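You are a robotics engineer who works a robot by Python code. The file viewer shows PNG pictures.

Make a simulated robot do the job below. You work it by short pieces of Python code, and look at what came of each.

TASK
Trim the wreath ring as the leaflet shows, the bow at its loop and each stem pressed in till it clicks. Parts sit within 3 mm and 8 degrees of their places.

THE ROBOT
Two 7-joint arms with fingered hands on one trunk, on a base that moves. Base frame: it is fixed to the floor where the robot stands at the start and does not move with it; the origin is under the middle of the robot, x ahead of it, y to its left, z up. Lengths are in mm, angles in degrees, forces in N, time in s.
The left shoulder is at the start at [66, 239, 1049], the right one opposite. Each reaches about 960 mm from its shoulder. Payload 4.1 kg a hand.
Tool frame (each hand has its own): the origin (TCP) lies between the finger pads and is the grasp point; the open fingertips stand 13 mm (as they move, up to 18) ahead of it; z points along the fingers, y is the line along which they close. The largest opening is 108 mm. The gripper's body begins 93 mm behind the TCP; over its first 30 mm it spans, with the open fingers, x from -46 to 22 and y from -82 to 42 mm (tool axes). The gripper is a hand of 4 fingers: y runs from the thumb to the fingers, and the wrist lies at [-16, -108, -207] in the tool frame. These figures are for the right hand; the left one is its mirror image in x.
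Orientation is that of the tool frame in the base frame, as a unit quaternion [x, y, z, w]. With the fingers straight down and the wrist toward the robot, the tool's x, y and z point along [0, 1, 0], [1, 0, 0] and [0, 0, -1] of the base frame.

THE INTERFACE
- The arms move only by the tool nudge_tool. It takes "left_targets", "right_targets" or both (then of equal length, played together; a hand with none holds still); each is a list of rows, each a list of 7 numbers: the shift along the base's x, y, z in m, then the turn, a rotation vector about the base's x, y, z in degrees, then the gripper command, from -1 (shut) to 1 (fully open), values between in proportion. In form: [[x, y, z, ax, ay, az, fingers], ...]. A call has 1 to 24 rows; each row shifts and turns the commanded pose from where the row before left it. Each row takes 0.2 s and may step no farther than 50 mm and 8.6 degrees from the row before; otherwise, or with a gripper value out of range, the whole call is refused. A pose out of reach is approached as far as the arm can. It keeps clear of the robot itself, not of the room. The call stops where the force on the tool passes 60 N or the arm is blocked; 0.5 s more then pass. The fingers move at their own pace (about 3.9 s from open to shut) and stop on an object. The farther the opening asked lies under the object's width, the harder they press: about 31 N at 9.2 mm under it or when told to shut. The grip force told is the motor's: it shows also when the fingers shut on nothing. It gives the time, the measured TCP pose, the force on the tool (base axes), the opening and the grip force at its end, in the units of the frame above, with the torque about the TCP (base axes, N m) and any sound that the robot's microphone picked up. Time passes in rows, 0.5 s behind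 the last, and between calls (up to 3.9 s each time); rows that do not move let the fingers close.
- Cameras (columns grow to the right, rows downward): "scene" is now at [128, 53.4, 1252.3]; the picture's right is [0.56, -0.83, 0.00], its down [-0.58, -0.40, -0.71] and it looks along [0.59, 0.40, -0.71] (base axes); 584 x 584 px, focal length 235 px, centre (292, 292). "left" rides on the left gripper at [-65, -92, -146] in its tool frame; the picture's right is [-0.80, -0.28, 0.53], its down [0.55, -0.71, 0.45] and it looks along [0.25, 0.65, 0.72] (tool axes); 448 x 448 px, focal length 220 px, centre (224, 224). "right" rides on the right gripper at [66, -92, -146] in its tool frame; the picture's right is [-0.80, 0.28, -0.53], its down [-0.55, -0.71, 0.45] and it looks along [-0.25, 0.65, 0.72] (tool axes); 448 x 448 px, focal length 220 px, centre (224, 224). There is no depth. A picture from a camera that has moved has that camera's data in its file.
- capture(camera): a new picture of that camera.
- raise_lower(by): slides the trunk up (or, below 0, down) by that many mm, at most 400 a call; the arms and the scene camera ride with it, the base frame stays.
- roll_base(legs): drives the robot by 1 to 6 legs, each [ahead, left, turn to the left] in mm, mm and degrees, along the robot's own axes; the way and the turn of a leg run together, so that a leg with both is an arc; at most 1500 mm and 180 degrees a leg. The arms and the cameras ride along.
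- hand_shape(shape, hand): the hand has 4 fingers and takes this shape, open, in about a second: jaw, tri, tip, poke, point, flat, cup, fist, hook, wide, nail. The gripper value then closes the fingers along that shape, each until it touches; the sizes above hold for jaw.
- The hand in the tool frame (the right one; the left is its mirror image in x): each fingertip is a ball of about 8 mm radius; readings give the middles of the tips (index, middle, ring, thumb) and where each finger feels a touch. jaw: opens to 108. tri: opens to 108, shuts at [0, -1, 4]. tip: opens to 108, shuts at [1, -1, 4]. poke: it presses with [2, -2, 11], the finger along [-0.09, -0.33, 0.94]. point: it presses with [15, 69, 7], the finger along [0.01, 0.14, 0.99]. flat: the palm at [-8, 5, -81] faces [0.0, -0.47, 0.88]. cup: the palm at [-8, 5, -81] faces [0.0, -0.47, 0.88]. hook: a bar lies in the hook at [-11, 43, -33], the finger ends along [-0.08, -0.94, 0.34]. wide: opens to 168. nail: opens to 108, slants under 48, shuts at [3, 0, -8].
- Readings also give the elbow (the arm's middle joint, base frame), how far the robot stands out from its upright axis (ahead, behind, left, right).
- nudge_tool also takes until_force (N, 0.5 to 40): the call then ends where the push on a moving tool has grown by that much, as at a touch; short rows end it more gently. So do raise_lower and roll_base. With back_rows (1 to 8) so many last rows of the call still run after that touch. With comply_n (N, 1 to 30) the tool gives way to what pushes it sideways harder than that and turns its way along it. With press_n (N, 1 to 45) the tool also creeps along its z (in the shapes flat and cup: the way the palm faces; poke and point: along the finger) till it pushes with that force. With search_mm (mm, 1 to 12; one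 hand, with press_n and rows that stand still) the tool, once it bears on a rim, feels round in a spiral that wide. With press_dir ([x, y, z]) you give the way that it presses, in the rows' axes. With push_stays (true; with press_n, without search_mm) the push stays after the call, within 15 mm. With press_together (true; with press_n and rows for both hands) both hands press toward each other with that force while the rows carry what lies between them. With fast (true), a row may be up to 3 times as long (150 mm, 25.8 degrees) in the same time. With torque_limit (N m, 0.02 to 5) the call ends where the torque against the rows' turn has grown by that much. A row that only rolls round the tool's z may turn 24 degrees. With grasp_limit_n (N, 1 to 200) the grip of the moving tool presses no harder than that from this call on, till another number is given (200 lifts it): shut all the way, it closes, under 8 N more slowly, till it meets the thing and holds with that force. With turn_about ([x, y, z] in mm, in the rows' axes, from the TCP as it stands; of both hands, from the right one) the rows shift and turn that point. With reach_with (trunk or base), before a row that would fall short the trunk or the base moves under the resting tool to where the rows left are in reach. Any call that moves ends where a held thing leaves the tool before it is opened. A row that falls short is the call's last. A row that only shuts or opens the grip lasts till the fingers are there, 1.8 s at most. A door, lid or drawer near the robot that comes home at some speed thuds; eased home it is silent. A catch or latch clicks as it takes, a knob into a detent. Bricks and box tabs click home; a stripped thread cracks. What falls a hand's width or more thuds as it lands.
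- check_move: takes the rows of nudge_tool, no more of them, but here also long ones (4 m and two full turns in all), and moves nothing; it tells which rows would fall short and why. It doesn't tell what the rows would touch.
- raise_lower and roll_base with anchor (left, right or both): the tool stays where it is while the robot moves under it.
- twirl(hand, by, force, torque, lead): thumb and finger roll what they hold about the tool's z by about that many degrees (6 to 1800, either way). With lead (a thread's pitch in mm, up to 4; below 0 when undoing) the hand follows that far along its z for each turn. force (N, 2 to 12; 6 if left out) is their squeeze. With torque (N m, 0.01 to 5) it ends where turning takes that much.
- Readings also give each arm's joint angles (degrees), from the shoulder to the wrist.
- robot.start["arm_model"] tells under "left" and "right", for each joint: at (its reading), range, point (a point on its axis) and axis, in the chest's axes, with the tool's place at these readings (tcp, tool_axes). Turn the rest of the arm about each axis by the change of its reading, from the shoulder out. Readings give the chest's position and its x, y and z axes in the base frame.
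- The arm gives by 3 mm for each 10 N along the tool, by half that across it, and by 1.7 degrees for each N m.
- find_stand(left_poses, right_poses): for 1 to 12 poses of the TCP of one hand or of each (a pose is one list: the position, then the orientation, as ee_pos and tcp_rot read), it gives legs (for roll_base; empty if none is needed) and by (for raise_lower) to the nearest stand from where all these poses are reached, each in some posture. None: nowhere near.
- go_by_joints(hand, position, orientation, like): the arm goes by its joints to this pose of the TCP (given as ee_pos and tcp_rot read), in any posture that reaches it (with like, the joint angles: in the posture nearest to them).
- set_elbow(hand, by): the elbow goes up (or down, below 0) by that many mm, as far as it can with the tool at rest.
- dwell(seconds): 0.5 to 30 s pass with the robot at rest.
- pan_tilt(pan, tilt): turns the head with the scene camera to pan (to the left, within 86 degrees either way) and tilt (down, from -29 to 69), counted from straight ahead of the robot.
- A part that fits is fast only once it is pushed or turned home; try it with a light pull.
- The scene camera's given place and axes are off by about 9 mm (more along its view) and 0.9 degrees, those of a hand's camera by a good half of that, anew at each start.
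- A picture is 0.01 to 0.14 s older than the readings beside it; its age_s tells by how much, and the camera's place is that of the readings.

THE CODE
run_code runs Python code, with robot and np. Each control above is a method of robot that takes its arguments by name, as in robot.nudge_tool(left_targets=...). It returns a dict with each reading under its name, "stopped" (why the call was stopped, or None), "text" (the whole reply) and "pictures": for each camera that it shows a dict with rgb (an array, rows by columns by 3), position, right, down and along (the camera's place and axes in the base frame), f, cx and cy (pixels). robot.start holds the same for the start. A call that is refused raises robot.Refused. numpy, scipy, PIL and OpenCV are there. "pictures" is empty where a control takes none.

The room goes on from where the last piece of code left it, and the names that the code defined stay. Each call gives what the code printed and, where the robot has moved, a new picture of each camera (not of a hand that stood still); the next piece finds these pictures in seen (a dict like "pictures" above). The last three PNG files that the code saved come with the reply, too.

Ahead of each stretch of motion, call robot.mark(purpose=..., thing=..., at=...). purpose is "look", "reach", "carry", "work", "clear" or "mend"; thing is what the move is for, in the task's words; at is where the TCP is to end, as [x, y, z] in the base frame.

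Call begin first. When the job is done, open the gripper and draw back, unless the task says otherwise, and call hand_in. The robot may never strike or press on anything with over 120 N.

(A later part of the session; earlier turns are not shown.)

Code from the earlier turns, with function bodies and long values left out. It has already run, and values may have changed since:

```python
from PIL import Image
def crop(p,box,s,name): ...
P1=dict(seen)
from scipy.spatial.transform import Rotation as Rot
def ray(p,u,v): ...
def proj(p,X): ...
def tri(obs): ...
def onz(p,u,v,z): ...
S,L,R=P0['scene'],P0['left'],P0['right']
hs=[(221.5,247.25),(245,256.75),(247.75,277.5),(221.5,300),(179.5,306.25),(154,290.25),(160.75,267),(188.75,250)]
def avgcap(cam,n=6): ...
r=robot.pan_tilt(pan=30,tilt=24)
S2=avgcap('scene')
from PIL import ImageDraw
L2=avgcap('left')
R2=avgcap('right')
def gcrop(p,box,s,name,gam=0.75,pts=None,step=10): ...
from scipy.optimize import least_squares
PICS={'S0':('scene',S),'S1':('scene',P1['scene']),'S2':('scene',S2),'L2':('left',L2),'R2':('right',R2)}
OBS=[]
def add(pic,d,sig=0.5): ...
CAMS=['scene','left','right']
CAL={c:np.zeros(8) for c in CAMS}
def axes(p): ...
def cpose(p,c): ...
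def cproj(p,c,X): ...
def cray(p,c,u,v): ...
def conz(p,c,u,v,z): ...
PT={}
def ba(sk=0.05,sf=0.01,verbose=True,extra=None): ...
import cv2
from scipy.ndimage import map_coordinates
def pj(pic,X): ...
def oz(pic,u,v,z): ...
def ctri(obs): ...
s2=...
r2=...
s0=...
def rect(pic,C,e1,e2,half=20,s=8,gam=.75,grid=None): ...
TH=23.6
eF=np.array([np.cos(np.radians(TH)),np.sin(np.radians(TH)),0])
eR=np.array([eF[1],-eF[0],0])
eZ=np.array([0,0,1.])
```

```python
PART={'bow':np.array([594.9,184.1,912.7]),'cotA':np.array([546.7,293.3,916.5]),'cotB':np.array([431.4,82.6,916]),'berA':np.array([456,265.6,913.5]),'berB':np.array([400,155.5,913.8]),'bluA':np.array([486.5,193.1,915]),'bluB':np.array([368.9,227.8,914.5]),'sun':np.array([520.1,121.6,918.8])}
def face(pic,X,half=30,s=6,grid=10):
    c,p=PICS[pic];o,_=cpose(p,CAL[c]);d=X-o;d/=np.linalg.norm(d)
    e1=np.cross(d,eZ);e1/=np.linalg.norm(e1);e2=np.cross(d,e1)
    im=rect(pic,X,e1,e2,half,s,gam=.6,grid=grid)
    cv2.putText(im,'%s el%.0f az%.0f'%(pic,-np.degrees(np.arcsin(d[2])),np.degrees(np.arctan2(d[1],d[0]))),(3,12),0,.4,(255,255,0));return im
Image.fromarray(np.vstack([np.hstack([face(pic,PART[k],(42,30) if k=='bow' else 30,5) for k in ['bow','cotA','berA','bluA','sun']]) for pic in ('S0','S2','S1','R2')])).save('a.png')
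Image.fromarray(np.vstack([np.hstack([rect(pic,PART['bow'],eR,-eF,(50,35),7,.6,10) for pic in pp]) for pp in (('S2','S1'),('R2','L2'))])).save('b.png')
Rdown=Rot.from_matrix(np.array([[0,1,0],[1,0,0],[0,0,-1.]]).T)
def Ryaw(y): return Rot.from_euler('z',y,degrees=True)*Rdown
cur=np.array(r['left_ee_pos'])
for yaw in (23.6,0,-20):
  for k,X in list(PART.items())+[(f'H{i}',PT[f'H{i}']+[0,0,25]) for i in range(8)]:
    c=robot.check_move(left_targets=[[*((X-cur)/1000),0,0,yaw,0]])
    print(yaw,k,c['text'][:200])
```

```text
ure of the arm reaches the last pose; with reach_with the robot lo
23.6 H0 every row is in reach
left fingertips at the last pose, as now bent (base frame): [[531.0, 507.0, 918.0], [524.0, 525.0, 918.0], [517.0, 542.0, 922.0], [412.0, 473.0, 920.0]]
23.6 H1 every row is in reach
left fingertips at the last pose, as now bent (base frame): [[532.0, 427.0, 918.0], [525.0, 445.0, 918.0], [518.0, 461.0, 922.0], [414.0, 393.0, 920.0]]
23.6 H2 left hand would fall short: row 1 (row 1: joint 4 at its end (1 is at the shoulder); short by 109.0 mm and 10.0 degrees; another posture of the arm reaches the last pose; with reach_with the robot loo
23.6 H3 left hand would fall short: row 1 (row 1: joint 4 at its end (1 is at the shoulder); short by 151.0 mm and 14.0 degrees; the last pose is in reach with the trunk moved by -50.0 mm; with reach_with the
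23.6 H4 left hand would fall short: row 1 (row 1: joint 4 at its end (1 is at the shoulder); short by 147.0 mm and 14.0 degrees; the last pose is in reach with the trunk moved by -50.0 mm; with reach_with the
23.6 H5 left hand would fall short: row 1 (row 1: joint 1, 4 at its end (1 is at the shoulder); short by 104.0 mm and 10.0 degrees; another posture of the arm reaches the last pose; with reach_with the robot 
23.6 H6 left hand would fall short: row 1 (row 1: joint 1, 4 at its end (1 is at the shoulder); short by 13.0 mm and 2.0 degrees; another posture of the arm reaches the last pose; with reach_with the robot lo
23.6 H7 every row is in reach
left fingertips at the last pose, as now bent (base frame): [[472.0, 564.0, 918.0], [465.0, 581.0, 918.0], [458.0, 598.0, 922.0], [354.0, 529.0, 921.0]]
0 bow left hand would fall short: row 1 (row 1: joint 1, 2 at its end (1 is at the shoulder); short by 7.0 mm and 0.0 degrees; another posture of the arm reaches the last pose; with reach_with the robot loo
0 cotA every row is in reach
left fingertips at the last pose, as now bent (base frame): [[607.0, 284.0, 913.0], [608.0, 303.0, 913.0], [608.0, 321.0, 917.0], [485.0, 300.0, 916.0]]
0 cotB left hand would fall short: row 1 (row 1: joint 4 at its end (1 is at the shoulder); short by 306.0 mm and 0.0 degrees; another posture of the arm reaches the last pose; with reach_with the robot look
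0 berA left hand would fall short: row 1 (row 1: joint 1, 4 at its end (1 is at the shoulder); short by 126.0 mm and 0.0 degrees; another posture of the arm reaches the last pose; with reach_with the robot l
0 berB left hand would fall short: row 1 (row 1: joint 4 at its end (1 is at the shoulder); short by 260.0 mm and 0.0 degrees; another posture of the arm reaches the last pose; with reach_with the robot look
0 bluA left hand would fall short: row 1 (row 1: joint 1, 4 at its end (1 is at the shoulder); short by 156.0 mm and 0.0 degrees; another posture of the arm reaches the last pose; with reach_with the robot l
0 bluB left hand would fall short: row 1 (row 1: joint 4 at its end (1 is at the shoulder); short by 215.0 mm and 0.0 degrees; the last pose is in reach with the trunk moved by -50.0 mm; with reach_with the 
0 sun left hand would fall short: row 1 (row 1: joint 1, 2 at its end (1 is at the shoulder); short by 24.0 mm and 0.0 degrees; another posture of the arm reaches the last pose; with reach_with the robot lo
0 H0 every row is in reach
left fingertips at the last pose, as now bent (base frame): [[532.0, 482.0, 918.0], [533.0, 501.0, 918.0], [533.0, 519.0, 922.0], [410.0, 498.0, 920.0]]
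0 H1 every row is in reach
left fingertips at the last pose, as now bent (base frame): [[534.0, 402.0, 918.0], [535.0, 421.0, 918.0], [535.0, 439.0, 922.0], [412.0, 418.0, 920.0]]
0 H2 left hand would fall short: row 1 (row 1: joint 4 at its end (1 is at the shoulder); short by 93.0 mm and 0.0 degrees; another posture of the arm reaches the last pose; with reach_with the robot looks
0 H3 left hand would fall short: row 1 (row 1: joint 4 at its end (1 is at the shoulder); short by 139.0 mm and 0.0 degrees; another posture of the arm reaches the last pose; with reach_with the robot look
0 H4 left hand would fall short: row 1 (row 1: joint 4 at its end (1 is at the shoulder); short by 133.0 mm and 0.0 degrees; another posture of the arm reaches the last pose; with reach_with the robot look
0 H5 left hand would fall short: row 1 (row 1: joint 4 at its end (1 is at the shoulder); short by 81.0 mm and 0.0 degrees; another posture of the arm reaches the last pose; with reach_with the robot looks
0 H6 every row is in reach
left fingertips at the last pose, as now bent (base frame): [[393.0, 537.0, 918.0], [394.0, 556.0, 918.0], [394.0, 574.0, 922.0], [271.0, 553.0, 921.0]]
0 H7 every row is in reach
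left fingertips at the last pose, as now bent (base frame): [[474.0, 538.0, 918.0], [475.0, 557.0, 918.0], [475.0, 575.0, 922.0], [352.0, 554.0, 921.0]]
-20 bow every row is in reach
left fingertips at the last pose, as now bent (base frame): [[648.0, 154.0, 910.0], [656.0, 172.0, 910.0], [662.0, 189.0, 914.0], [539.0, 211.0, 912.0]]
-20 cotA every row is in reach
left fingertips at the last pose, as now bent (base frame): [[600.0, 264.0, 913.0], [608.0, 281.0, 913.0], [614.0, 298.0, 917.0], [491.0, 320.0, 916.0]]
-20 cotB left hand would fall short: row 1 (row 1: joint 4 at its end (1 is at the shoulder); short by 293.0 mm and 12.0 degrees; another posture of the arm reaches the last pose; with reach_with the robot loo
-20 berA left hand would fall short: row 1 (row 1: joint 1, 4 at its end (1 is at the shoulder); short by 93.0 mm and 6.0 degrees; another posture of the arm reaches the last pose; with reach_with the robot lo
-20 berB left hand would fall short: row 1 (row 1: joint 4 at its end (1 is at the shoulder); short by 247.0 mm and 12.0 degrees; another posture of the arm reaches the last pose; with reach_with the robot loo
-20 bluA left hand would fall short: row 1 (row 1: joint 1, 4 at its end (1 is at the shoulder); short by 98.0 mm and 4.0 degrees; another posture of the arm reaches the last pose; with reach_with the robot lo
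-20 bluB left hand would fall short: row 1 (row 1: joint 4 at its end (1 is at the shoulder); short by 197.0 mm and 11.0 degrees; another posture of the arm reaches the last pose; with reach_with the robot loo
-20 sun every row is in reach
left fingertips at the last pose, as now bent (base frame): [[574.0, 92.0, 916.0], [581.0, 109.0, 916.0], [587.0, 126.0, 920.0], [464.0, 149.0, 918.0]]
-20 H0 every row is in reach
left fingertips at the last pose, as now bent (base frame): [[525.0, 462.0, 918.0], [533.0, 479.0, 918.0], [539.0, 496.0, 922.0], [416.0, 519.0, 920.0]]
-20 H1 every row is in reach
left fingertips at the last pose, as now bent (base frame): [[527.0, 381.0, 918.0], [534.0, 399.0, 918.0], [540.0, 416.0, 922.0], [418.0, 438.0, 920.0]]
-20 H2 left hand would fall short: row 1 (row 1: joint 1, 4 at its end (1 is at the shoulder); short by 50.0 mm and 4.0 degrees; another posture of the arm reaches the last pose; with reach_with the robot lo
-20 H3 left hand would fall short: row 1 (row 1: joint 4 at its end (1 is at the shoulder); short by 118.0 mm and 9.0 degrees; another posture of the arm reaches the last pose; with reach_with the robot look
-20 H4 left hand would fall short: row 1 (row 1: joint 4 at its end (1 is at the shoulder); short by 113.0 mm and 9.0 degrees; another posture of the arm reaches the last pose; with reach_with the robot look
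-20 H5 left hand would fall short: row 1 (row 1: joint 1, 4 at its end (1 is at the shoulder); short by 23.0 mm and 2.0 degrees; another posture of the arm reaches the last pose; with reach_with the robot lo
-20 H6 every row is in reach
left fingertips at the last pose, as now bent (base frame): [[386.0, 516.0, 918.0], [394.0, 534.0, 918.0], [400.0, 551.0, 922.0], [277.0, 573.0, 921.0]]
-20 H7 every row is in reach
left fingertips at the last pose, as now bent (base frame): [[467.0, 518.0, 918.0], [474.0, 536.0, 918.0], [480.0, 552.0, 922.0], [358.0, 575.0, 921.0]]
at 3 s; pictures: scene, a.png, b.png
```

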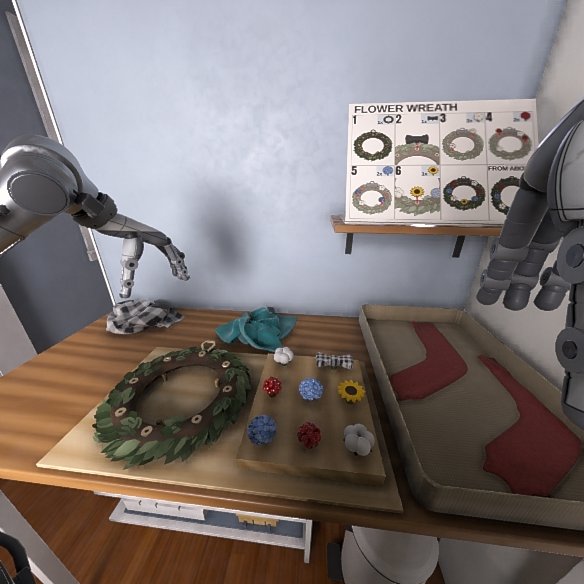

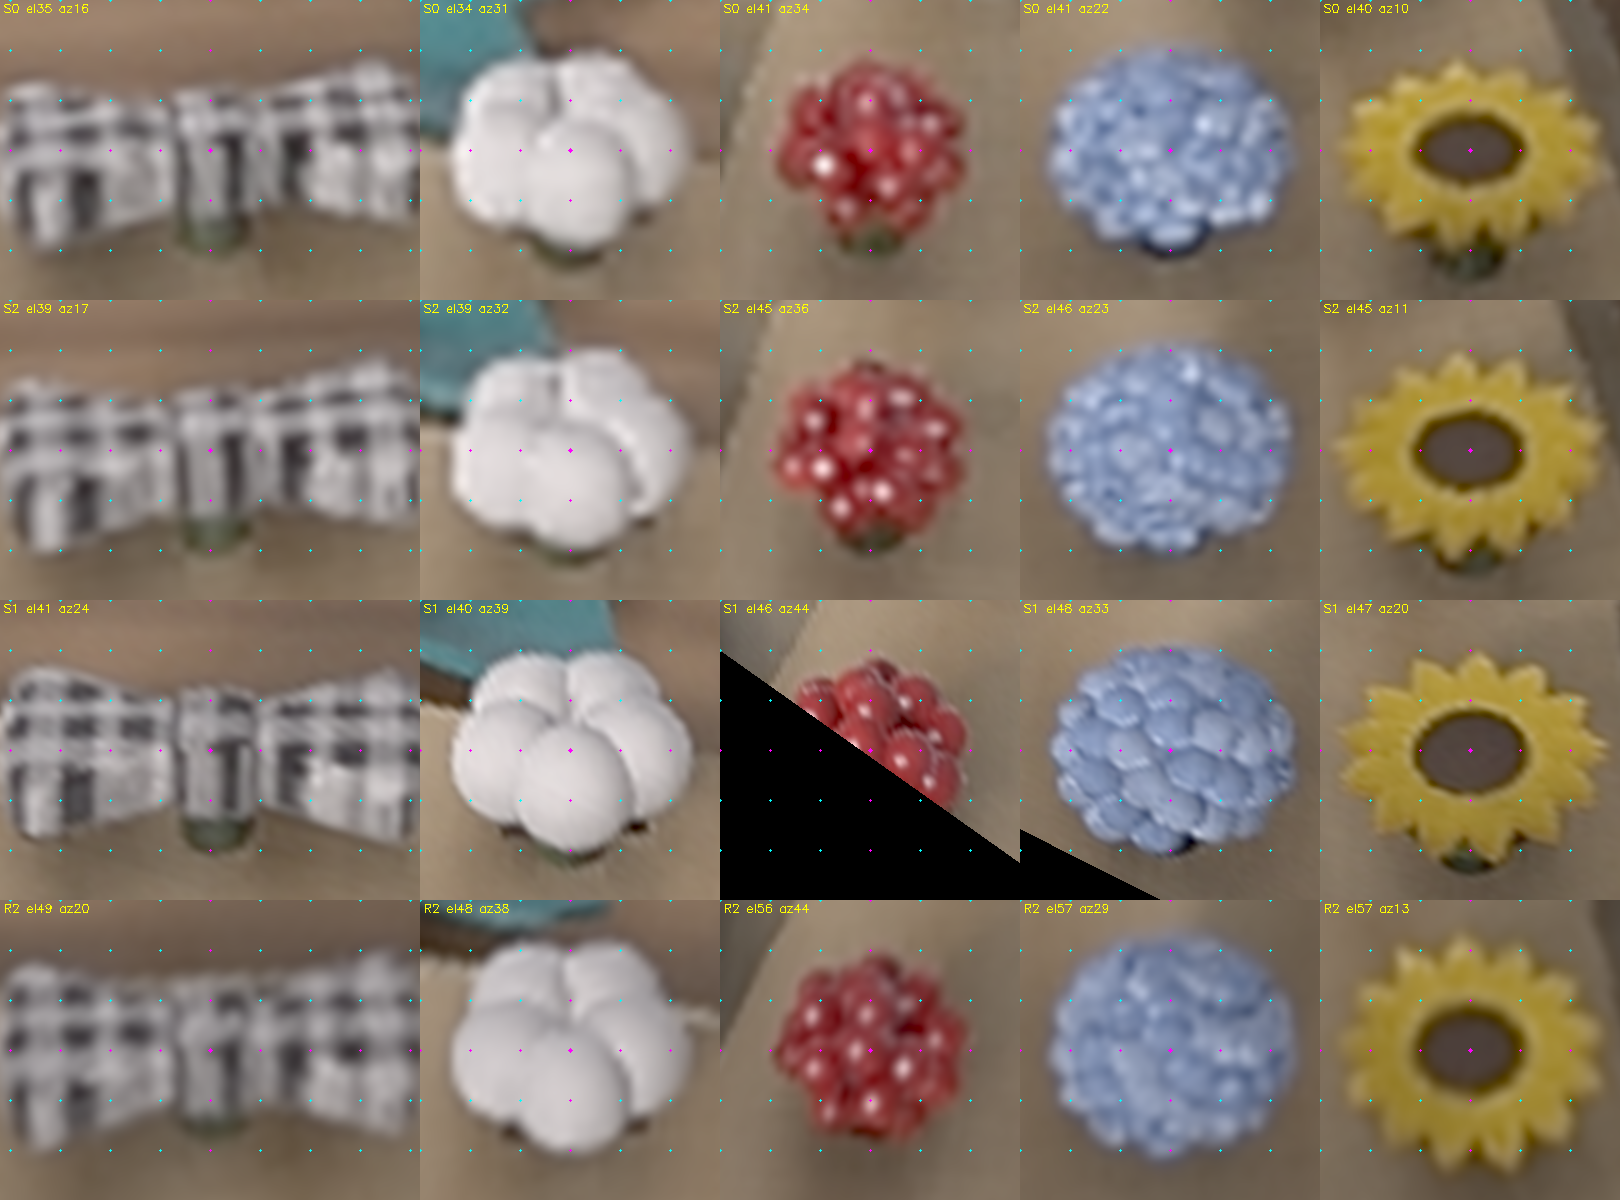

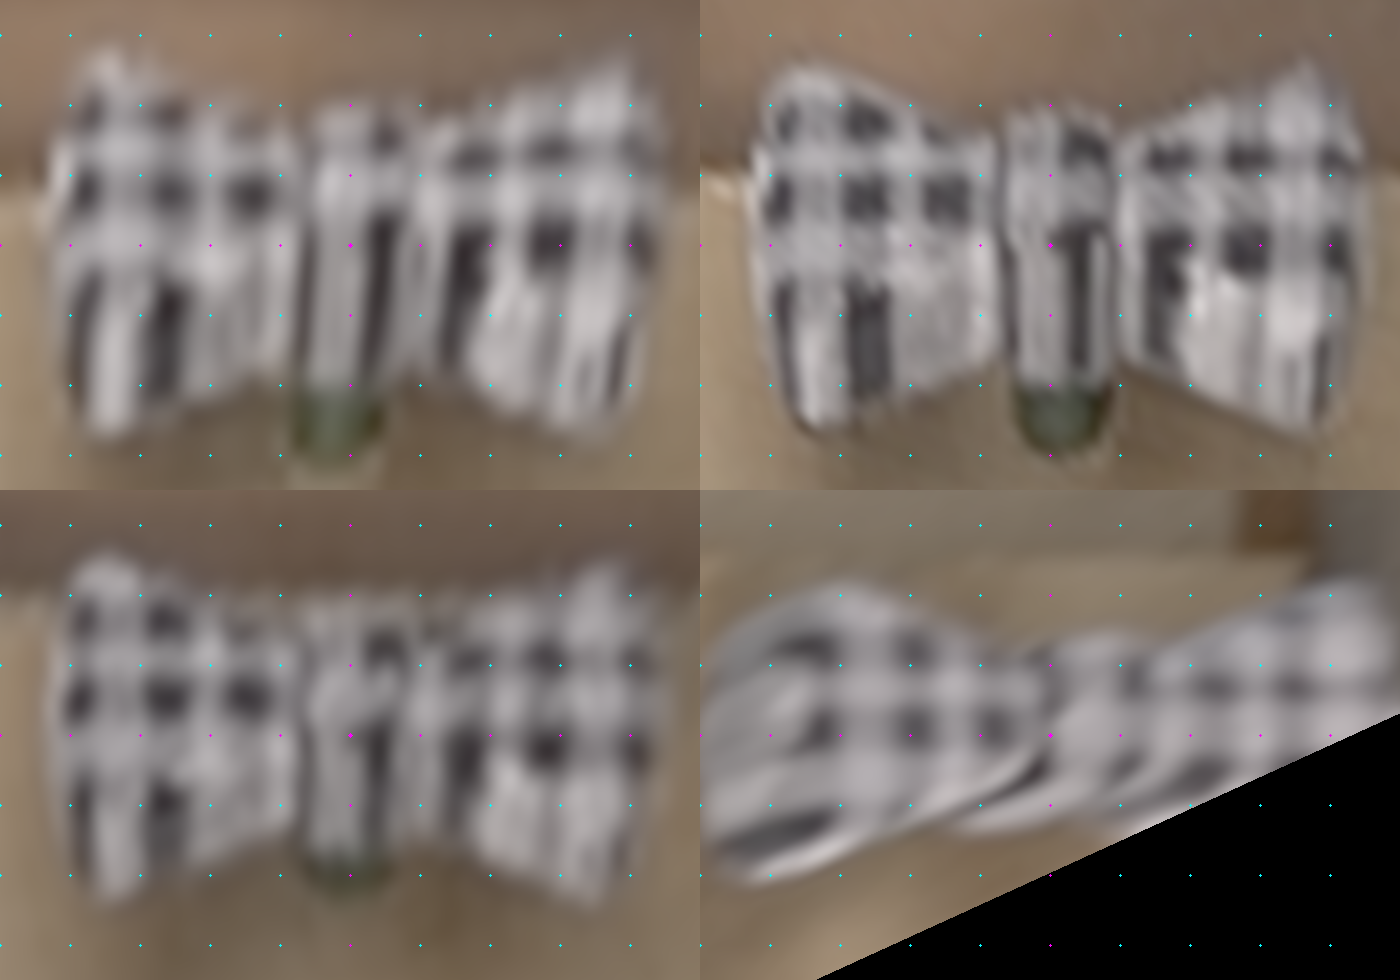

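```python
AM=robot.start['arm_model']['left']
q0=np.array(AM['at']);RNG=np.array(AM['range']);JP=np.array(AM['point']);JA=np.array(AM['axis']);JA/=np.linalg.norm(JA,axis=1)[:,None]
TA=np.array(AM['tool_axes']).T
def fk(q):
    Rm=np.eye(3);t=np.zeros(3);ps=[];ax=[]
    Rs=Rot.from_rotvec(JA*np.radians(q-q0)[:,None]).as_matrix()
    for i in range(7):
        ps.append(Rm@JP[i]+t);ax.append(Rm@JA[i])
        t=t+Rm@(JP[i]-Rs[i]@JP[i]);Rm=Rm@Rs[i]
    return Rm@np.array(AM['tcp'])+t,Rm@TA,np.array(ps),np.array(ax)
MID=RNG.mean(1);HALF=(RNG[:,1]-RNG[:,0])/2
def ik(X,Rt,q,it=150):
    q=q.copy()
    for i in range(it):
        p,Rm,ps,ax=fk(q)
        e=np.r_[(X-p)/300,Rot.from_matrix(Rt@Rm.T).as_rotvec()]
        J=np.vstack([np.cross(ax,p-ps).T/300,ax.T])
        Ji=J.T@np.linalg.inv(J@J.T+1e-4*np.eye(6))
        g=-((q-MID)/HALF)**5*0.15*(i<it-5)
        dq=Ji@e+(np.eye(7)-Ji@J)@g
        dq*=min(1,.15/np.abs(dq).max())
        q=np.clip(q+np.degrees(dq),RNG[:,0],RNG[:,1])
    return q,np.linalg.norm(e)*300,ps
yaws={'bow':23.6,'H0':23.6,'cotA':-10,'H1':-15,'cotB':-10,'H5':20,'berA':0,'H2':0,'berB':0,'H7':30,'bluB':0,'H3':0,'bluA':0,'H6':30,'sun':0,'H4':20}
TG=dict(PART);TG.update({f'H{i}':PT[f'H{i}']+[0,0,30] for i in range(8)})
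for dx,dz in ((0,200),(0,300),(0,370),(-120,150),(-120,250)):
    ch=np.array([2.4+dx,2.7,1048.2+dz]);print('dx',dx,'dz',dz);q=q0.copy()
    for k,y in yaws.items():
        q,e,ps=ik(TG[k]-ch,Ryaw(y).as_matrix(),q)
        print('  ',k,np.round(q),'err %.1f margin %.0f'%(e,np.min(HALF-abs(q-MID))),'elbow',np.round(ps[3]+ch))
print(robot.find_stand(left_poses=[[*TG[k],*Ryaw(yaws[k]).as_quat()] for k in ['bow','cotB','bluB','berB','H0','H3','H4','H5','H6','H7']])['text'])
```

```text
dx 0 dz 200
   bow [-66. 147.  43. 123.  37. -57. 147.] err 221.3 margin 0 elbow [ 298.  479. 1427.]
   H0 [-62. 128.   8. 123.   6. -35. 135.] err 0.0 margin 4 elbow [ 191.  564. 1404.]
   cotA [-66. 147.  25. 117.  -7. -26. 139.] err 69.9 margin 0 elbow [ 295.  486. 1421.]
   H1 [-66. 128.  18. 116. -30. -11. 137.] err 22.1 margin 0 elbow [ 192.  566. 1397.]
   cotB [-66. 147.  39. 144.   9. -67. 145.] err 247.9 margin 0 elbow [ 297.  480. 1425.]
   H5 [-44.  40.  22. 144.  29. -75.  36.] err 70.7 margin 0 elbow [-162.  472. 1041.]
   berA [ 17.  66. -50. 144.  17. -81.  75.] err 10.5 margin 0 elbow [ 178.  574. 1091.]
   H2 [  7.  91. -48. 144.  14. -57.  85.] err 27.0 margin 0 elbow [ 108.  622. 1239.]
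   berB [  -2.    1.  -33.  144.  -20. -109.   20.] err 5.4 margin 0 elbow [ 82. 232. 865.]
   H7 [-25.  64.   8. 132.  30. -73.  61.] err 0.0 margin 12 elbow [ -19.  582. 1096.]
   bluB [  -9.    0.  -19.  144.  -12. -108.    8.] err 67.6 margin 0 elbow [ 37. 235. 866.]
   H3 [-28.  47.  -3. 144.  21. -83.  38.] err 131.2 margin 0 elbow [ -68.  511. 1012.]
   bluA [ 34.  57. -64. 141.  17. -89.  83.] err 0.0 margin 3 elbow [ 268.  528. 1082.]
   H6 [ 24. 120. -90. 135. -14. -36. 136.] err 0.0 margin 9 elbow [  57.  589. 1410.]
   sun [ 55.  52. -82. 135.  23. -88.  98.] err 0.0 margin 9 elbow [ 365.  475. 1139.]
   H4 [ -6. 115. -70. 144. -25. -58. 132.] err 103.3 margin 0 elbow [  80.  599. 1384.]
dx 0 dz 300
   bow [-66. 147.  35. 120.  22. -56. 163.] err 338.2 margin 0 elbow [ 297.  482. 1524.]
   H0 [-66. 145.   7. 112. -19. -37. 172.] err 163.7 margin 0 elbow [ 276.  506. 1516.]
   cotA [-66. 147.  23. 110. -26. -32. 161.] err 230.2 margin 0 elbow [ 294.  486. 1521.]
   H1 [-66. 146.  14. 106. -58. -27. 172.] err 172.9 margin 0 elbow [ 283.  499. 1517.]
   cotB [-66. 147.  30. 142.  -7. -77. 159.] err 381.3 margin 0 elbow [ 296.  484. 1522.]
   H5 [-66. 128.  -7. 129. -41. -55. 166.] err 174.1 margin 0 elbow [ 180.  573. 1492.]
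   berA [-66. 147.  18. 129. -17. -56. 161.] err 237.5 margin 0 elbow [ 293.  488. 1520.]
   H2 [-66. 147.   8. 126. -30. -50. 163.] err 170.2 margin 0 elbow [ 290.  492. 1518.]
   berB [-66. 147.  23. 144. -10. -82. 164.] err 354.3 margin 0 elbow [ 294.  486. 1521.]
   H7 [-66. 137.   2. 113. -23. -38. 172.] err 150.3 margin 0 elbow [ 233.  542. 1506.]
   bluB [-66. 147.  15. 144. -21. -79. 163.] err 302.0 margin 0 elbow [ 292.  490. 1519.]
   H3 [-66. 147.   1. 136. -36. -65. 162.] err 204.3 margin 0 elbow [ 287.  495. 1517.]
   bluA [-66. 147.  26. 130.  -6. -59. 159.] err 284.5 margin 0 elbow [ 295.  485. 1521.]
   H6 [-66. 130.  -5. 120. -31. -45. 172.] err 138.8 margin 0 elbow [ 190.  568. 1495.]
   sun [-66. 147.  33. 129.   3. -61. 158.] err 338.1 margin 0 elbow [ 296.  482. 1523.]
   H4 [-66. 145.  -6. 142. -35. -78. 170.] err 248.5 margin 0 elbow [ 271.  511. 1515.]
dx 0 dz 370
   bow [-66. 147.  31. 118.  13. -59. 172.] err 425.7 margin 0 elbow [ 296.  483. 1593.]
   H0 [-66. 147.  10. 110. -21. -45. 172.] err 288.9 margin 0 elbow [ 290.  492. 1588.]
   cotA [-66. 147.  21. 107. -33. -40. 170.] err 337.7 margin 0 elbow [ 293.  487. 1590.]
   H1 [-66. 147.  13. 104. -56. -37. 172.] err 287.5 margin 0 elbow [ 291.  491. 1589.]
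   cotB [-66. 147.  24. 142. -16. -90. 166.] err 504.0 margin 0 elbow [ 294.  486. 1591.]
   H5 [-66. 139.  -4. 128. -44. -70. 172.] err 344.3 margin 0 elbow [ 242.  535. 1578.]
   berA [-66. 147.  17. 126. -23. -63. 168.] err 354.6 margin 0 elbow [ 292.  489. 1589.]
   H2 [-66. 147.   9. 123. -33. -58. 169.] err 299.6 margin 0 elbow [ 290.  492. 1588.]
   berB [-66. 147.  18. 144. -19. -96. 172.] err 488.2 margin 0 elbow [ 293.  488. 1590.]
   H7 [-66. 141.   6. 112. -25. -47. 172.] err 296.9 margin 0 elbow [ 259.  521. 1582.]
   bluB [-66. 147.  12. 143. -29. -92. 169.] err 441.6 margin 0 elbow [ 291.  491. 1588.]
   H3 [-66. 147.   4. 134. -40. -75. 166.] err 344.4 margin 0 elbow [ 288.  494. 1587.]
   bluA [-66. 147.  23. 127. -14. -66. 168.] err 392.5 margin 0 elbow [ 294.  487. 1591.]
   H6 [-66. 136.   1. 119. -33. -56. 172.] err 307.0 margin 0 elbow [ 231.  543. 1576.]
   sun [-66. 147.  29. 128.  -5. -67. 167.] err 436.8 margin 0 elbow [ 295.  484. 1592.]
   H4 [-66. 147.  -3. 142. -40. -94. 172.] err 412.0 margin 0 elbow [ 285.  497. 1587.]
dx -120 dz 150
   bow [-66. 147.  48. 105.  54. -48. 128.] err 261.5 margin 0 elbow [ 179.  477. 1379.]
   H0 [-63. 139.  20. 110.  33. -27. 120.] err 0.0 margin 3 elbow [ 130.  522. 1372.]
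   cotA [-66. 147.  34. 102.  25. -14. 112.] err 101.7 margin 0 elbow [ 177.  482. 1374.]
   H1 [-66. 137.  27. 106.  15.  -5. 103.] err 32.4 margin 0 elbow [ 125.  531. 1363.]
   cotB [-66. 147.  48. 129.  27. -49. 126.] err 194.7 margin 0 elbow [ 179.  476. 1379.]
   H5 [-32.  75.  12. 143.  36. -70.  65.] err 0.0 margin 1 elbow [-142.  606. 1123.]
   berA [ 45.  70. -61. 131.  34. -73.  77.] err 0.0 margin 13 elbow [ 155.  563. 1129.]
   H2 [ 34.  86. -54. 135.  38. -60.  73.] err 0.0 margin 9 elbow [  70.  607. 1185.]
   berB [ 60.  60. -81. 140.  29. -86.  98.] err 0.0 margin 4 elbow [ 234.  507. 1143.]
   H7 [ 30. 100. -58. 122.  41. -51.  90.] err 0.0 margin 22 elbow [  13.  615. 1260.]
   bluB [ 46.  71. -70. 144.  26. -81.  90.] err 20.7 margin 0 elbow [ 152.  567. 1136.]
   H3 [ 24.  95. -53. 144.  27. -57.  83.] err 26.6 margin 0 elbow [  17.  618. 1228.]
   bluA [ 58.  61. -73. 126.  35. -75.  85.] err 0.0 margin 18 elbow [ 226.  514. 1142.]
   H6 [ 19. 113. -60. 131.  28. -42. 105.] err 0.0 margin 13 elbow [ -32.  601. 1329.]
   sun [ 67.  51. -78. 118.  38. -77.  89.] err 0.0 margin 26 elbow [ 281.  453. 1150.]
   H4 [ -2. 109. -39. 144.  17. -59. 109.] err 75.1 margin 0 elbow [ -27.  609. 1303.]
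dx -120 dz 250
   bow [-66. 147.  40. 104.  37. -44. 147.] err 352.7 margin 0 elbow [ 178.  480. 1476.]
   H0 [-66. 147.  17. 100.   3. -23. 155.] err 140.8 margin 0 elbow [ 172.  489. 1469.]
   cotA [-66. 147.  34.  95. -12. -14. 147.] err 246.7 margin 0 elbow [ 177.  482. 1474.]
   H1 [-66. 137.  38.  98. -36.  -5. 148.] err 256.1 margin 0 elbow [ 129.  526. 1467.]
   cotB [-66. 147.  39. 126.   8. -50. 145.] err 304.8 margin 0 elbow [ 177.  480. 1475.]
   H5 [-66. 129.   1. 124. -20. -39. 154.] err 33.7 margin 0 elbow [  72.  567. 1445.]
   berA [-66. 147.  27. 115.  -1. -35. 149.] err 188.1 margin 0 elbow [ 175.  485. 1472.]
   H2 [-66. 147.  19. 114. -15. -29. 154.] err 108.1 margin 0 elbow [ 173.  488. 1470.]
   berB [-66. 147.  34. 130.   7. -55. 150.] err 248.3 margin 0 elbow [ 176.  482. 1474.]
   H7 [-66. 141.  11. 103.  -2. -24. 159.] err 111.2 margin 0 elbow [ 138.  522. 1463.]
   bluB [-66. 147.  26. 130.  -3. -51. 151.] err 182.6 margin 0 elbow [ 175.  485. 1471.]
   H3 [-66. 147.  11. 125. -22. -40. 156.] err 74.7 margin 0 elbow [ 170.  491. 1468.]
   bluA [-66. 147.  34. 115.   9. -39. 145.] err 248.7 margin 0 elbow [ 177.  482. 1474.]
   H6 [-66. 133.   5. 114.  -9. -32. 158.] err 56.6 margin 0 elbow [  92.  555. 1451.]
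   sun [-66. 147.  39. 114.  17. -42. 143.] err 316.7 margin 0 elbow [ 177.  480. 1476.]
   H4 [-66. 143.   3. 133. -15. -52. 162.] err 66.6 margin 0 elbow [ 147.  514. 1464.]
legs: []
by: -100.0
at 3 s; pictures: scene
```

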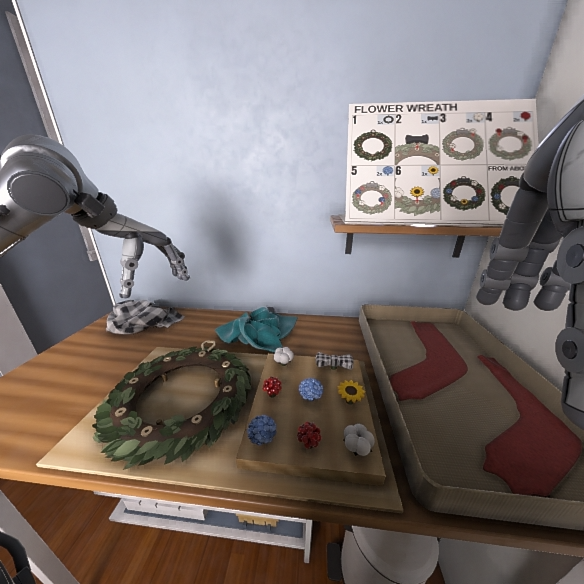

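```python
def ik2(X,Rt,q,w=6):
    def res(q):
        p,Rm,ps,ax=fk(q)
        return np.r_[(p-X),300*Rot.from_matrix(Rm@Rt.T).as_rotvec(),w*np.exp(-(HALF-abs(q-MID))/25)]
    def jac(q):
        p,Rm,ps,ax=fk(q)
        return np.vstack([np.radians(np.cross(ax,p-ps).T),np.radians(300*ax.T),np.diag(w*np.exp(-(HALF-abs(q-MID))/25)*np.sign(q-MID)/25)])
    s=least_squares(res,np.clip(q,RNG[:,0]+.1,RNG[:,1]-.1),jac,bounds=(RNG[:,0],RNG[:,1]),max_nfev=200)
    return s.x,np.linalg.norm(s.fun[:6]),fk(s.x)[2]
qs=np.array([40,80,-60,120,40,-70,80.])
for dx,dy,dz,hd in ((0,0,300,0),(0,0,380,0),(-150,0,250,0),(-150,-60,100,23),(-200,-80,0,23),(-200,0,100,0),(-250,0,100,0)):
    Rb=Rot.from_euler('z',hd,degrees=True).as_matrix()
    ch=np.array([2.4+dx,2.7+dy,1048.2+dz]);print('dx',dx,'dy',dy,'dz',dz,'hd',hd)
    for k,y in yaws.items():
        q,e,ps=ik2(Rb.T@(TG[k]-ch),Rb.T@Ryaw(y).as_matrix(),qs)
        q2,e2,_=ik2(Rb.T@(TG[k]+[0,0,80]-ch),Rb.T@Ryaw(y).as_matrix(),q)
        print('  ',k,np.round(q),'err %.1f margin %.0f / up %.1f %.0f'%(e,np.min(HALF-abs(q-MID)),e2,np.min(HALF-abs(q2-MID))),'elbow',np.round(Rb@ps[3]+ch))
```

```text
w [ 274.  401. 1220.]
   H0 [ 32.  76. -57. 105.  33. -55.  80.] err 0.0 margin 39 / up 0.0 32 elbow [  63.  591. 1225.]
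   cotA [ 49.  60. -70. 100.  39. -47.  57.] err 0.0 margin 44 / up 0.0 38 elbow [ 172.  522. 1199.]
   H1 [ 27.  71. -45. 107.  50. -45.  33.] err 0.0 margin 37 / up 0.0 31 elbow [  61.  583. 1193.]
   cotB [ 60.  46. -88. 119.  22. -71.  91.] err 0.0 margin 25 / up 0.1 18 elbow [ 241.  440. 1189.]
   H5 [  2.  98. -53. 130.   7. -46. 106.] err 0.1 margin 14 / up 0.1 9 elbow [ -57.  622. 1331.]
   berA [ 46.  64. -75. 118.  24. -61.  83.] err 0.0 margin 26 / up 0.1 19 elbow [ 145.  543. 1203.]
   H2 [ 45.  79. -80. 122.  22. -49.  85.] err 0.1 margin 22 / up 0.1 15 elbow [  86.  589. 1267.]
   berB [ 55.  55. -88. 126.  18. -75.  98.] err 0.1 margin 18 / up 0.1 10 elbow [ 202.  491. 1193.]
   H7 [ 15.  80. -42. 109.  32. -56.  81.] err 0.0 margin 35 / up 0.0 29 elbow [  -1.  609. 1226.]
   bluB [ 48.  66. -86. 132.  14. -70.  96.] err 0.1 margin 12 / up 0.2 4 elbow [ 141.  549. 1212.]
   H3 [ 50.  87. -96. 132.   7. -48. 100.] err 0.1 margin 12 / up 0.2 4 elbow [  58.  602. 1309.]
   bluA [ 55.  55. -81. 113.  26. -65.  87.] err 0.0 margin 31 / up 0.0 24 elbow [ 204.  492. 1198.]
   H6 [ -1.  89. -36. 120.  24. -52.  92.] err 0.0 margin 24 / up 0.1 18 elbow [ -58.  622. 1271.]
   sun [ 63.  45. -85. 105.  29. -66.  90.] err 0.0 margin 39 / up 0.0 32 elbow [ 253.  430. 1203.]
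   H4 [  6.  87. -52. 138.   9. -65. 100.] err 0.2 margin 6 / up 13.7 0 elbow [ -41.  620. 1255.]
dx -150 dy -60 dz 100 hd 23
   bow [ 90.  21. -91.  73.  58. -64.  84.] err 0.0 margin 44 / up 0.0 47 elbow [ 201.  334. 1172.]
   H0 [ 75.  58. -79.  91.  58. -57.  62.] err 0.0 margin 53 / up 0.0 52 elbow [  30.  527. 1163.]
   cotA [ 80.  40. -78.  85.  67. -50.  36.] err 0.0 margin 59 / up 0.0 59 elbow [ 124.  453. 1146.]
   H1 [ 74.  56. -72.  92.  78. -49.  17.] err 0.0 margin 52 / up 0.0 52 elbow [  37.  523. 1152.]
   cotB [ 87.  34. -89. 114.  48. -62.  79.] err 0.0 margin 30 / up 0.0 29 elbow [ 159.  410. 1177.]
   H5 [ 45.  79. -50. 126.  50. -65.  62.] err 0.1 margin 18 / up 0.1 17 elbow [-155.  575. 1127.]
   berA [ 78.  49. -82. 109.  51. -59.  66.] err 0.0 margin 35 / up 0.0 34 elbow [  80.  493. 1156.]
   H2 [ 73.  60. -76. 113.  56. -56.  56.] err 0.0 margin 31 / up 0.0 31 elbow [  11.  537. 1158.]
   berB [ 86.  43. -91. 122.  45. -66.  87.] err 0.1 margin 22 / up 0.1 21 elbow [ 118.  460. 1184.]
   H7 [ 71.  66. -77.  97.  56. -58.  65.] err 0.0 margin 47 / up 0.0 46 elbow [ -27.  553. 1167.]
   bluB [ 80.  54. -88. 127.  44. -63.  81.] err 0.1 margin 17 / up 0.1 15 elbow [  55.  511. 1178.]
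   H3 [ 66.  69. -72. 127.  51. -59.  60.] err 0.1 margin 17 / up 0.1 16 elbow [ -53.  561. 1153.]
   bluA [ 83.  39. -86. 104.  51. -60.  72.] err 0.0 margin 40 / up 0.0 39 elbow [ 132.  444. 1165.]
   H6 [ 63.  77. -71. 112.  52. -60.  69.] err 0.0 margin 32 / up 0.0 31 elbow [-104.  572. 1169.]
   sun [ 88.  29. -88.  95.  54. -60.  75.] err 0.0 margin 49 / up 0.0 47 elbow [ 177.  382. 1174.]
   H4 [ 66.  79. -77. 135.  44. -65.  81.] err 0.1 margin 9 / up 0.2 8 elbow [-111.  572. 1182.]
dx -200 dy -80 dz 0 hd 23
   bow [ 99.  16. -89.  54.  73. -63.  67.] err 0.0 margin 39 / up 0.1 39 elbow [ 163.  265. 1122.]
   H0 [ 88.  53. -81.  76.  73. -59.  49.] err 0.0 margin 56 / up 0.0 52 elbow [  23.  475. 1121.]
   cotA [ 91.  35. -77.  67.  85. -54.  21.] err 0.0 margin 58 / up 0.0 56 elbow [ 105.  392. 1110.]
   H1 [ 86.  51. -72.  75.  93. -56.   5.] err 0.0 margin 59 / up 0.0 53 elbow [  30.  470. 1111.]
   cotB [ 98.  36. -85. 105.  65. -59.  67.] err 0.0 margin 39 / up 0.0 41 elbow [ 107.  379. 1150.]
   H5 [ 74.  82. -70. 117.  67. -62.  58.] err 0.0 margin 27 / up 0.0 29 elbow [-164.  548. 1125.]
   berA [ 90.  48. -82.  98.  68. -58.  55.] err 0.0 margin 46 / up 0.0 48 elbow [  49.  452. 1128.]
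   H2 [ 87.  59. -78. 101.  73. -57.  46.] err 0.0 margin 43 / up 0.0 46 elbow [ -10.  495. 1129.]
   berB [ 96.  45. -87. 113.  62. -63.  76.] err 0.0 margin 31 / up 0.0 33 elbow [  66.  428. 1156.]
   H7 [ 85.  62. -81.  83.  71. -60.  54.] err 0.0 margin 55 / up 0.0 51 elbow [ -32.  508. 1126.]
   bluB [ 91.  55. -83. 119.  62. -62.  70.] err 0.0 margin 25 / up 0.0 28 elbow [  11.  478. 1144.]
   H3 [ 82.  69. -74. 118.  69. -59.  52.] err 0.0 margin 26 / up 0.0 29 elbow [ -76.  527. 1126.]
   bluA [ 94.  39. -84.  93.  68. -59.  60.] err 0.0 margin 51 / up 0.0 54 elbow [  94.  402. 1135.]
   H6 [ 82.  75. -79. 101.  68. -61.  60.] err 0.0 margin 43 / up 0.0 46 elbow [-111.  537. 1134.]
   sun [ 98.  28. -86.  83.  70. -59.  62.] err 0.0 margin 51 / up 0.0 52 elbow [ 133.  338. 1140.]
   H4 [ 82.  78. -77. 126.  63. -66.  72.] err 0.1 margin 18 / up 0.1 21 elbow [-135.  541. 1142.]
dx -200 dy 0 dz 100 hd 0
   bow [ 86.  45. -92.  87.  56. -69.  95.] err 0.0 margin 46 / up 0.0 44 elbow [ 244.  386. 1187.]
   H0 [ 58.  83. -68. 106.  53. -60.  73.] err 0.0 margin 38 / up 0.0 37 elbow [  49.  585. 1177.]
   cotA [ 68.  64. -72.  99.  60. -53.  49.] err 0.0 margin 45 / up 0.0 44 elbow [ 155.  513. 1148.]
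   H1 [ 49.  78. -50. 106.  69. -53.  29.] err 0.0 margin 38 / up 0.0 37 elbow [  54.  583. 1137.]
   cotB [ 82.  53. -90. 121.  45. -67.  89.] err 0.1 margin 23 / up 0.1 21 elbow [ 218.  435. 1186.]
   H5 [ -8. 117. -23. 135.  38. -41.  96.] err 0.2 margin 9 / up 0.2 6 elbow [ -98.  588. 1308.]
   berA [ 68.  71. -78. 120.  47. -63.  77.] err 0.0 margin 24 / up 0.1 23 elbow [ 126.  539. 1167.]
   H2 [ 47.  80. -53. 124.  51. -64.  64.] err 0.1 margin 20 / up 0.1 19 elbow [  45.  587. 1137.]
   berB [ 81.  62. -92. 130.  42. -71.  98.] err 0.1 margin 14 / up 0.1 12 elbow [ 180.  486. 1198.]
   H7 [ 37.  89. -47. 111.  52. -63.  74.] err 0.0 margin 33 / up 0.0 32 elbow [ -14.  609. 1165.]
   bluB [ 76.  75. -91. 136.  39. -67.  94.] err 0.2 margin 8 / up 0.2 6 elbow [ 117.  543. 1202.]
   H3 [ 26.  81. -33. 137.  47. -72.  65.] err 0.2 margin 7 / up 0.2 6 elbow [ -16.  606. 1105.]
   bluA [ 77.  61. -85. 114.  48. -65.  83.] err 0.0 margin 30 / up 0.0 29 elbow [ 182.  485. 1176.]
   H6 [  4.  92. -15. 123.  50. -66.  75.] err 0.1 margin 21 / up 0.1 21 elbow [ -90.  622. 1159.]
   sun [ 83.  50. -88. 105.  50. -65.  85.] err 0.0 margin 39 / up 0.0 38 elbow [ 227.  421. 1182.]
   H4 [  8.  87. -19. 144.  43. -79.  83.] err 0.5 margin 0 / up 4.9 0 elbow [ -77.  620. 1127.]
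dx -250 dy 0 dz 100 hd 0
   bow [ 85.  38. -90.  71.  59. -66.  86.] err 0.0 margin 49 / up 0.0 46 elbow [ 209.  347. 1169.]
   H0 [ 65.  77. -73.  95.  56. -58.  69.] err 0.0 margin 49 / up 0.0 48 elbow [  41.  563. 1174.]
   cotA [ 72.  58. -74.  86.  65. -51.  42.] err 0.0 margin 58 / up 0.0 57 elbow [ 136.  480. 1147.]
   H1 [ 59.  74. -61.  96.  74. -50.  25.] err 0.0 margin 48 / up 0.0 48 elbow [  46.  560. 1150.]
   cotB [ 82.  50. -87. 111.  48. -64.  82.] err 0.0 margin 33 / up 0.0 31 elbow [ 177.  421. 1175.]
   H5 [  6.  91. -16. 129.  49. -66.  72.] err 0.1 margin 15 / up 0.1 14 elbow [-135.  622. 1148.]
   berA [ 71.  66. -78. 109.  50. -60.  72.] err 0.0 margin 35 / up 0.0 33 elbow [ 102.  517. 1162.]
   H2 [ 59.  77. -66. 115.  53. -59.  62.] err 0.0 margin 29 / up 0.0 28 elbow [  32.  569. 1159.]
   berB [ 80.  59. -89. 120.  45. -68.  91.] err 0.1 margin 24 / up 0.1 22 elbow [ 142.  472. 1187.]
   H7 [ 55.  86. -66. 102.  55. -60.  73.] err 0.0 margin 42 / up 0.0 41 elbow [ -18.  592. 1179.]
   bluB [ 73.  70. -84. 127.  43. -66.  86.] err 0.1 margin 17 / up 0.1 15 elbow [  85.  531. 1181.]
   H3 [ 39.  80. -44. 129.  49. -68.  64.] err 0.1 margin 15 / up 0.1 14 elbow [ -27.  595. 1120.]
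   bluA [ 77.  56. -83. 103.  51. -62.  76.] err 0.0 margin 41 / up 0.0 40 elbow [ 151.  462. 1168.]
   H6 [ 24.  90. -34. 116.  51. -66.  74.] err 0.0 margin 28 / up 0.0 27 elbow [ -93.  616. 1155.]
   sun [ 82.  46. -86.  93.  54. -62.  78.] err 0.0 margin 51 / up 0.0 50 elbow [ 190.  395. 1171.]
   H4 [ 24.  86. -34. 137.  44. -77.  82.] err 0.2 margin 7 / up 0.2 6 elbow [ -84.  613. 1134.]
at 3 s; pictures: none, as the robot has not moved
```

```python
for dx,dy,dz,hd in ((0,0,330,0),(0,0,375,0),(-120,-50,300,0)):
    Rb=Rot.from_euler('z',hd,degrees=True).as_matrix()
    ch=np.array([2.4+dx,2.7+dy,1048.2+dz]);print('dx',dx,'dy',dy,'dz',dz,'hd',hd)
    for k,y in yaws.items():
        q,e,ps=ik2(Rb.T@(TG[k]-ch),Rb.T@Ryaw(y).as_matrix(),qs)
        q2,e2,_=ik2(Rb.T@(TG[k]+[0,0,70]-ch),Rb.T@Ryaw(y).as_matrix(),q)
        print(' ',k,np.round(q).astype(int).tolist(),'%.0f m%.0f / %.0f m%.0f'%(e,np.min(HALF-abs(q-MID)),e2,np.min(HALF-abs(q2-MID))))
for n,o in (('shelf FL top',[('S2',333,222),('S0',374,89),('R2',163,-1)]),('shelf FL',[('S2',333.5,230.5),('S1',179,330),('R2',162,11)])):
    X,e=ctri(o);print(n,X,X@eF,X@eR,e)
for n,(pic,u,v) in {'desk back':('S2',300,314),'desk front':('S2',200,510),'desk FR':('S1',482,551),'desk BL':('S2',113,308)}.items():
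    X=oz(pic,u,v,856);print(n,X,X@eF,X@eR)
print({k:(round(v@eF),round(v@eR)) for k,v in TG.items()})
```

```text
dx 0 dy 0 dz 330 hd 0
  bow [51, 46, -88, 109, 19, -81, 114] 0 m34 / 0 m26
  H0 [8, 82, -56, 117, 8, -49, 100] 0 m27 / 0 m19
  cotA [37, 68, -81, 115, 10, -45, 82] 0 m29 / 0 m20
  H1 [35, 87, -90, 114, -10, -22, 97] 0 m30 / 0 m21
  cotB [3, 21, -52, 125, -11, -84, 47] 0 m19 / 0 m12
  H5 [-20, 97, -58, 127, -32, -45, 133] 0 m17 / 0 m9
  berA [24, 66, -76, 128, -1, -64, 91] 0 m16 / 0 m6
  H2 [29, 83, -90, 129, -11, -50, 106] 0 m15 / 0 m6
  berB [-9, 20, -43, 130, -17, -83, 43] 0 m14 / 0 m6
  H7 [-5, 89, -51, 117, 2, -44, 111] 0 m27 / 0 m19
  bluB [-10, 42, -47, 136, -11, -76, 59] 0 m8 / 3 m0
  H3 [19, 86, -91, 134, -25, -53, 111] 0 m10 / 0 m0
  bluA [13, 43, -55, 124, 1, -78, 68] 0 m20 / 0 m9
  H6 [-19, 95, -49, 121, -15, -42, 128] 0 m23 / 0 m16
  sun [38, 44, -80, 119, 7, -79, 92] 0 m25 / 0 m15
  H4 [-12, 88, -66, 136, -26, -61, 120] 0 m8 / 11 m0
dx 0 dy 0 dz 375 hd 0
  bow [43, 42, -82, 102, 13, -79, 109] 0 m36 / 0 m32
  H0 [6, 76, -55, 110, 4, -48, 99] 0 m34 / 0 m24
  cotA [30, 63, -76, 109, 8, -43, 78] 0 m35 / 0 m26
  H1 [28, 81, -84, 107, -13, -21, 96] 0 m37 / 0 m27
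  cotB [7, 27, -59, 119, -11, -77, 57] 0 m25 / 0 m16
  H5 [-20, 89, -57, 120, -32, -44, 129] 0 m24 / 0 m14
  berA [17, 60, -71, 121, -5, -61, 88] 0 m23 / 0 m12
  H2 [19, 77, -81, 122, -13, -48, 102] 0 m22 / 0 m12
  berB [-6, 28, -49, 123, -17, -76, 55] 0 m21 / 0 m11
  H7 [-5, 82, -51, 110, -1, -43, 109] 0 m34 / 0 m24
  bluB [-5, 49, -57, 129, -15, -69, 73] 0 m15 / 0 m4
  H3 [9, 80, -81, 127, -26, -51, 108] 0 m17 / 0 m6
  bluA [14, 44, -60, 117, -2, -71, 73] 0 m27 / 0 m16
  H6 [-18, 87, -49, 115, -16, -42, 123] 0 m29 / 0 m20
  sun [27, 38, -71, 112, 1, -76, 82] 0 m32 / 0 m21
  H4 [-14, 81, -64, 129, -28, -59, 118] 0 m15 / 0 m4
dx -120 dy -50 dz 300 hd 0
  bow [57, 46, -83, 91, 29, -68, 100] 0 m47 / 0 m45
  H0 [20, 74, -49, 100, 29, -48, 76] 0 m44 / 0 m37
  cotA [39, 62, -65, 98, 36, -42, 53] 0 m46 / 0 m39
  H1 [19, 72, -43, 103, 51, -37, 27] 0 m41 / 0 m35
  cotB [45, 50, -82, 119, 13, -68, 85] 0 m25 / 0 m17
  H5 [-4, 98, -56, 119, -7, -35, 117] 0 m25 / 0 m18
  berA [36, 68, -73, 115, 17, -53, 82] 0 m29 / 0 m21
  H2 [37, 82, -81, 117, 12, -39, 89] 0 m27 / 0 m20
  berB [35, 57, -76, 125, 9, -72, 89] 0 m19 / 0 m10
  H7 [8, 80, -42, 103, 28, -45, 82] 0 m41 / 0 m35
  bluB [36, 70, -84, 128, 4, -61, 96] 0 m16 / 0 m7
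  H3 [35, 89, -90, 125, -5, -40, 103] 0 m19 / 0 m10
  bluA [42, 58, -75, 112, 18, -60, 83] 0 m32 / 0 m24
  H6 [-1, 92, -48, 111, 13, -38, 103] 0 m33 / 0 m26
  sun [50, 49, -80, 106, 21, -64, 87] 0 m38 / 0 m30
  H4 [7, 92, -65, 130, -4, -51, 113] 0 m14 / 0 m6
shelf FL top [ 685.06  241.31 1209.7 ] 724.367451750298 53.13466301241076 [[1.1, 1.8], [-0.5, -2.0], [-0.5, -1.6]]
shelf FL [ 693.01  241.48 1193.02] 731.7279212309136 56.16466852676726 [[1.2, 0.4], [-0.5, 0.3], [-0.7, -1.7]]
desk back [844.79 404.51 856.  ] 936.0789929077484 -32.47090221106987
desk front [257.22 258.81 856.  ] 339.3223000965595 -134.18874321038138
desk FR [ 530.91 -331.75  856.  ] 353.684607066995 516.5546026123299
desk BL [ 524.14 1053.45  856.  ] 902.051370665679 -755.5012169700422
{'bow': (619, 69), 'cotA': (618, -50), 'cotB': (428, 97), 'berA': (524, -61), 'berB': (429, 18), 'bluA': (523, 18), 'bluB': (429, -61), 'sun': (525, 97), 'H0': (629, -262), 'H1': (598, -187), 'H2': (523, -156), 'H3': (449, -187), 'H4': (417, -261), 'H5': (448, -336), 'H6': (523, -367), 'H7': (598, -336)}
at 3 s; pictures: none, as the robot has not moved
```

```python
ST={}
def show(r,full=False):
    ST.update({k:v for k,v in r.items() if k!='pictures'})
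    Rm=Rot.from_quat(r['left_tcp_rot'])*Rdown.inv()
    first=r['text'].split('time:')[0].strip()
    extra=[l for l in r['text'].split('time:')[-1].split('\n')[1:] if not l.startswith(('right_','left_ee','left_tcp','left_force:','left_moment','left_grip','left_shape','left_fingertips:','left_joint','left_elbow','trunk travel','robot x','stands out','chest','head pan'))]
    print('t',r['time'],'stop',r['stopped'],'|',first,'|',extra)
    print('  pos',np.array(r['left_ee_pos']),'ypr',Rm.as_euler('ZYX',degrees=True),'F',r['left_force'],'M',r['left_moment'],'w',r['left_grip_width'],'gf',r['left_grip_force'])
    print('  tips',r['left_fingertips'],'q',r['left_joint angles'],'chest',r['chest position'])
robot.mark(purpose='reach',thing='bow',at=[422,525,1099])
r=robot.raise_lower(by=370,anchor='left');show(r)
r=robot.hand_shape(shape='tri',hand='left');show(r)
cur=np.array(r['left_ee_pos'])
for k,X in TG.items():
    c=robot.check_move(left_targets=[[*((X+[0,0,60]-cur)/1000),0,0,yaws[k],0],[0,0,-.06,0,0,0,0]])
    print(k,c['text'].split('\n')[0][:200])
```

```text
t 8.8 stop None |  | []
  pos [ 422.1  525.1 1098.8] ypr [0.08 0.   0.  ] F [-0.5, -0.9, -0.1] M [-0.03, 0.03, 0.0] w 107.8 gf 0.1
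  tips [[-8.7, 60.8, 3.6], [10.4, 62.3, 4.3], [27.6, 62.6, -0.2], [7.0, -61.5, 2.2]] q [-22.9, 57.6, 17.4, 130.9, 50.5, -68.2, 21.0] chest [2.6, 2.1, 1418.1]
t 9.7 stop None |  | []
  pos [ 422.1  525.  1099.3] ypr [0.08 0.   0.  ] F [-0.7, 0.2, -0.9] M [0.01, 0.0, 0.04] w 105.5 gf 0.2
  tips [[-10.5, 61.0, 3.5], [10.4, 62.3, 4.3], [27.0, -8.7, -57.0], [7.0, -61.5, 2.2]] q [-23.0, 57.6, 17.5, 130.9, 50.5, -68.2, 21.0] chest [2.7, 2.0, 1418.0]
bow every row is in reach
cotA every row is in reach
cotB every row is in reach
berA every row is in reach
berB every row is in reach
bluA every row is in reach
bluB every row is in reach
sun every row is in reach
H0 every row is in reach
H1 every row is in reach
H2 every row is in reach
H3 every row is in reach
H4 every row is in reach
H5 every row is in reach
H6 every row is in reach
H7 every row is in reach
at 10 s; pictures: scene, right
```

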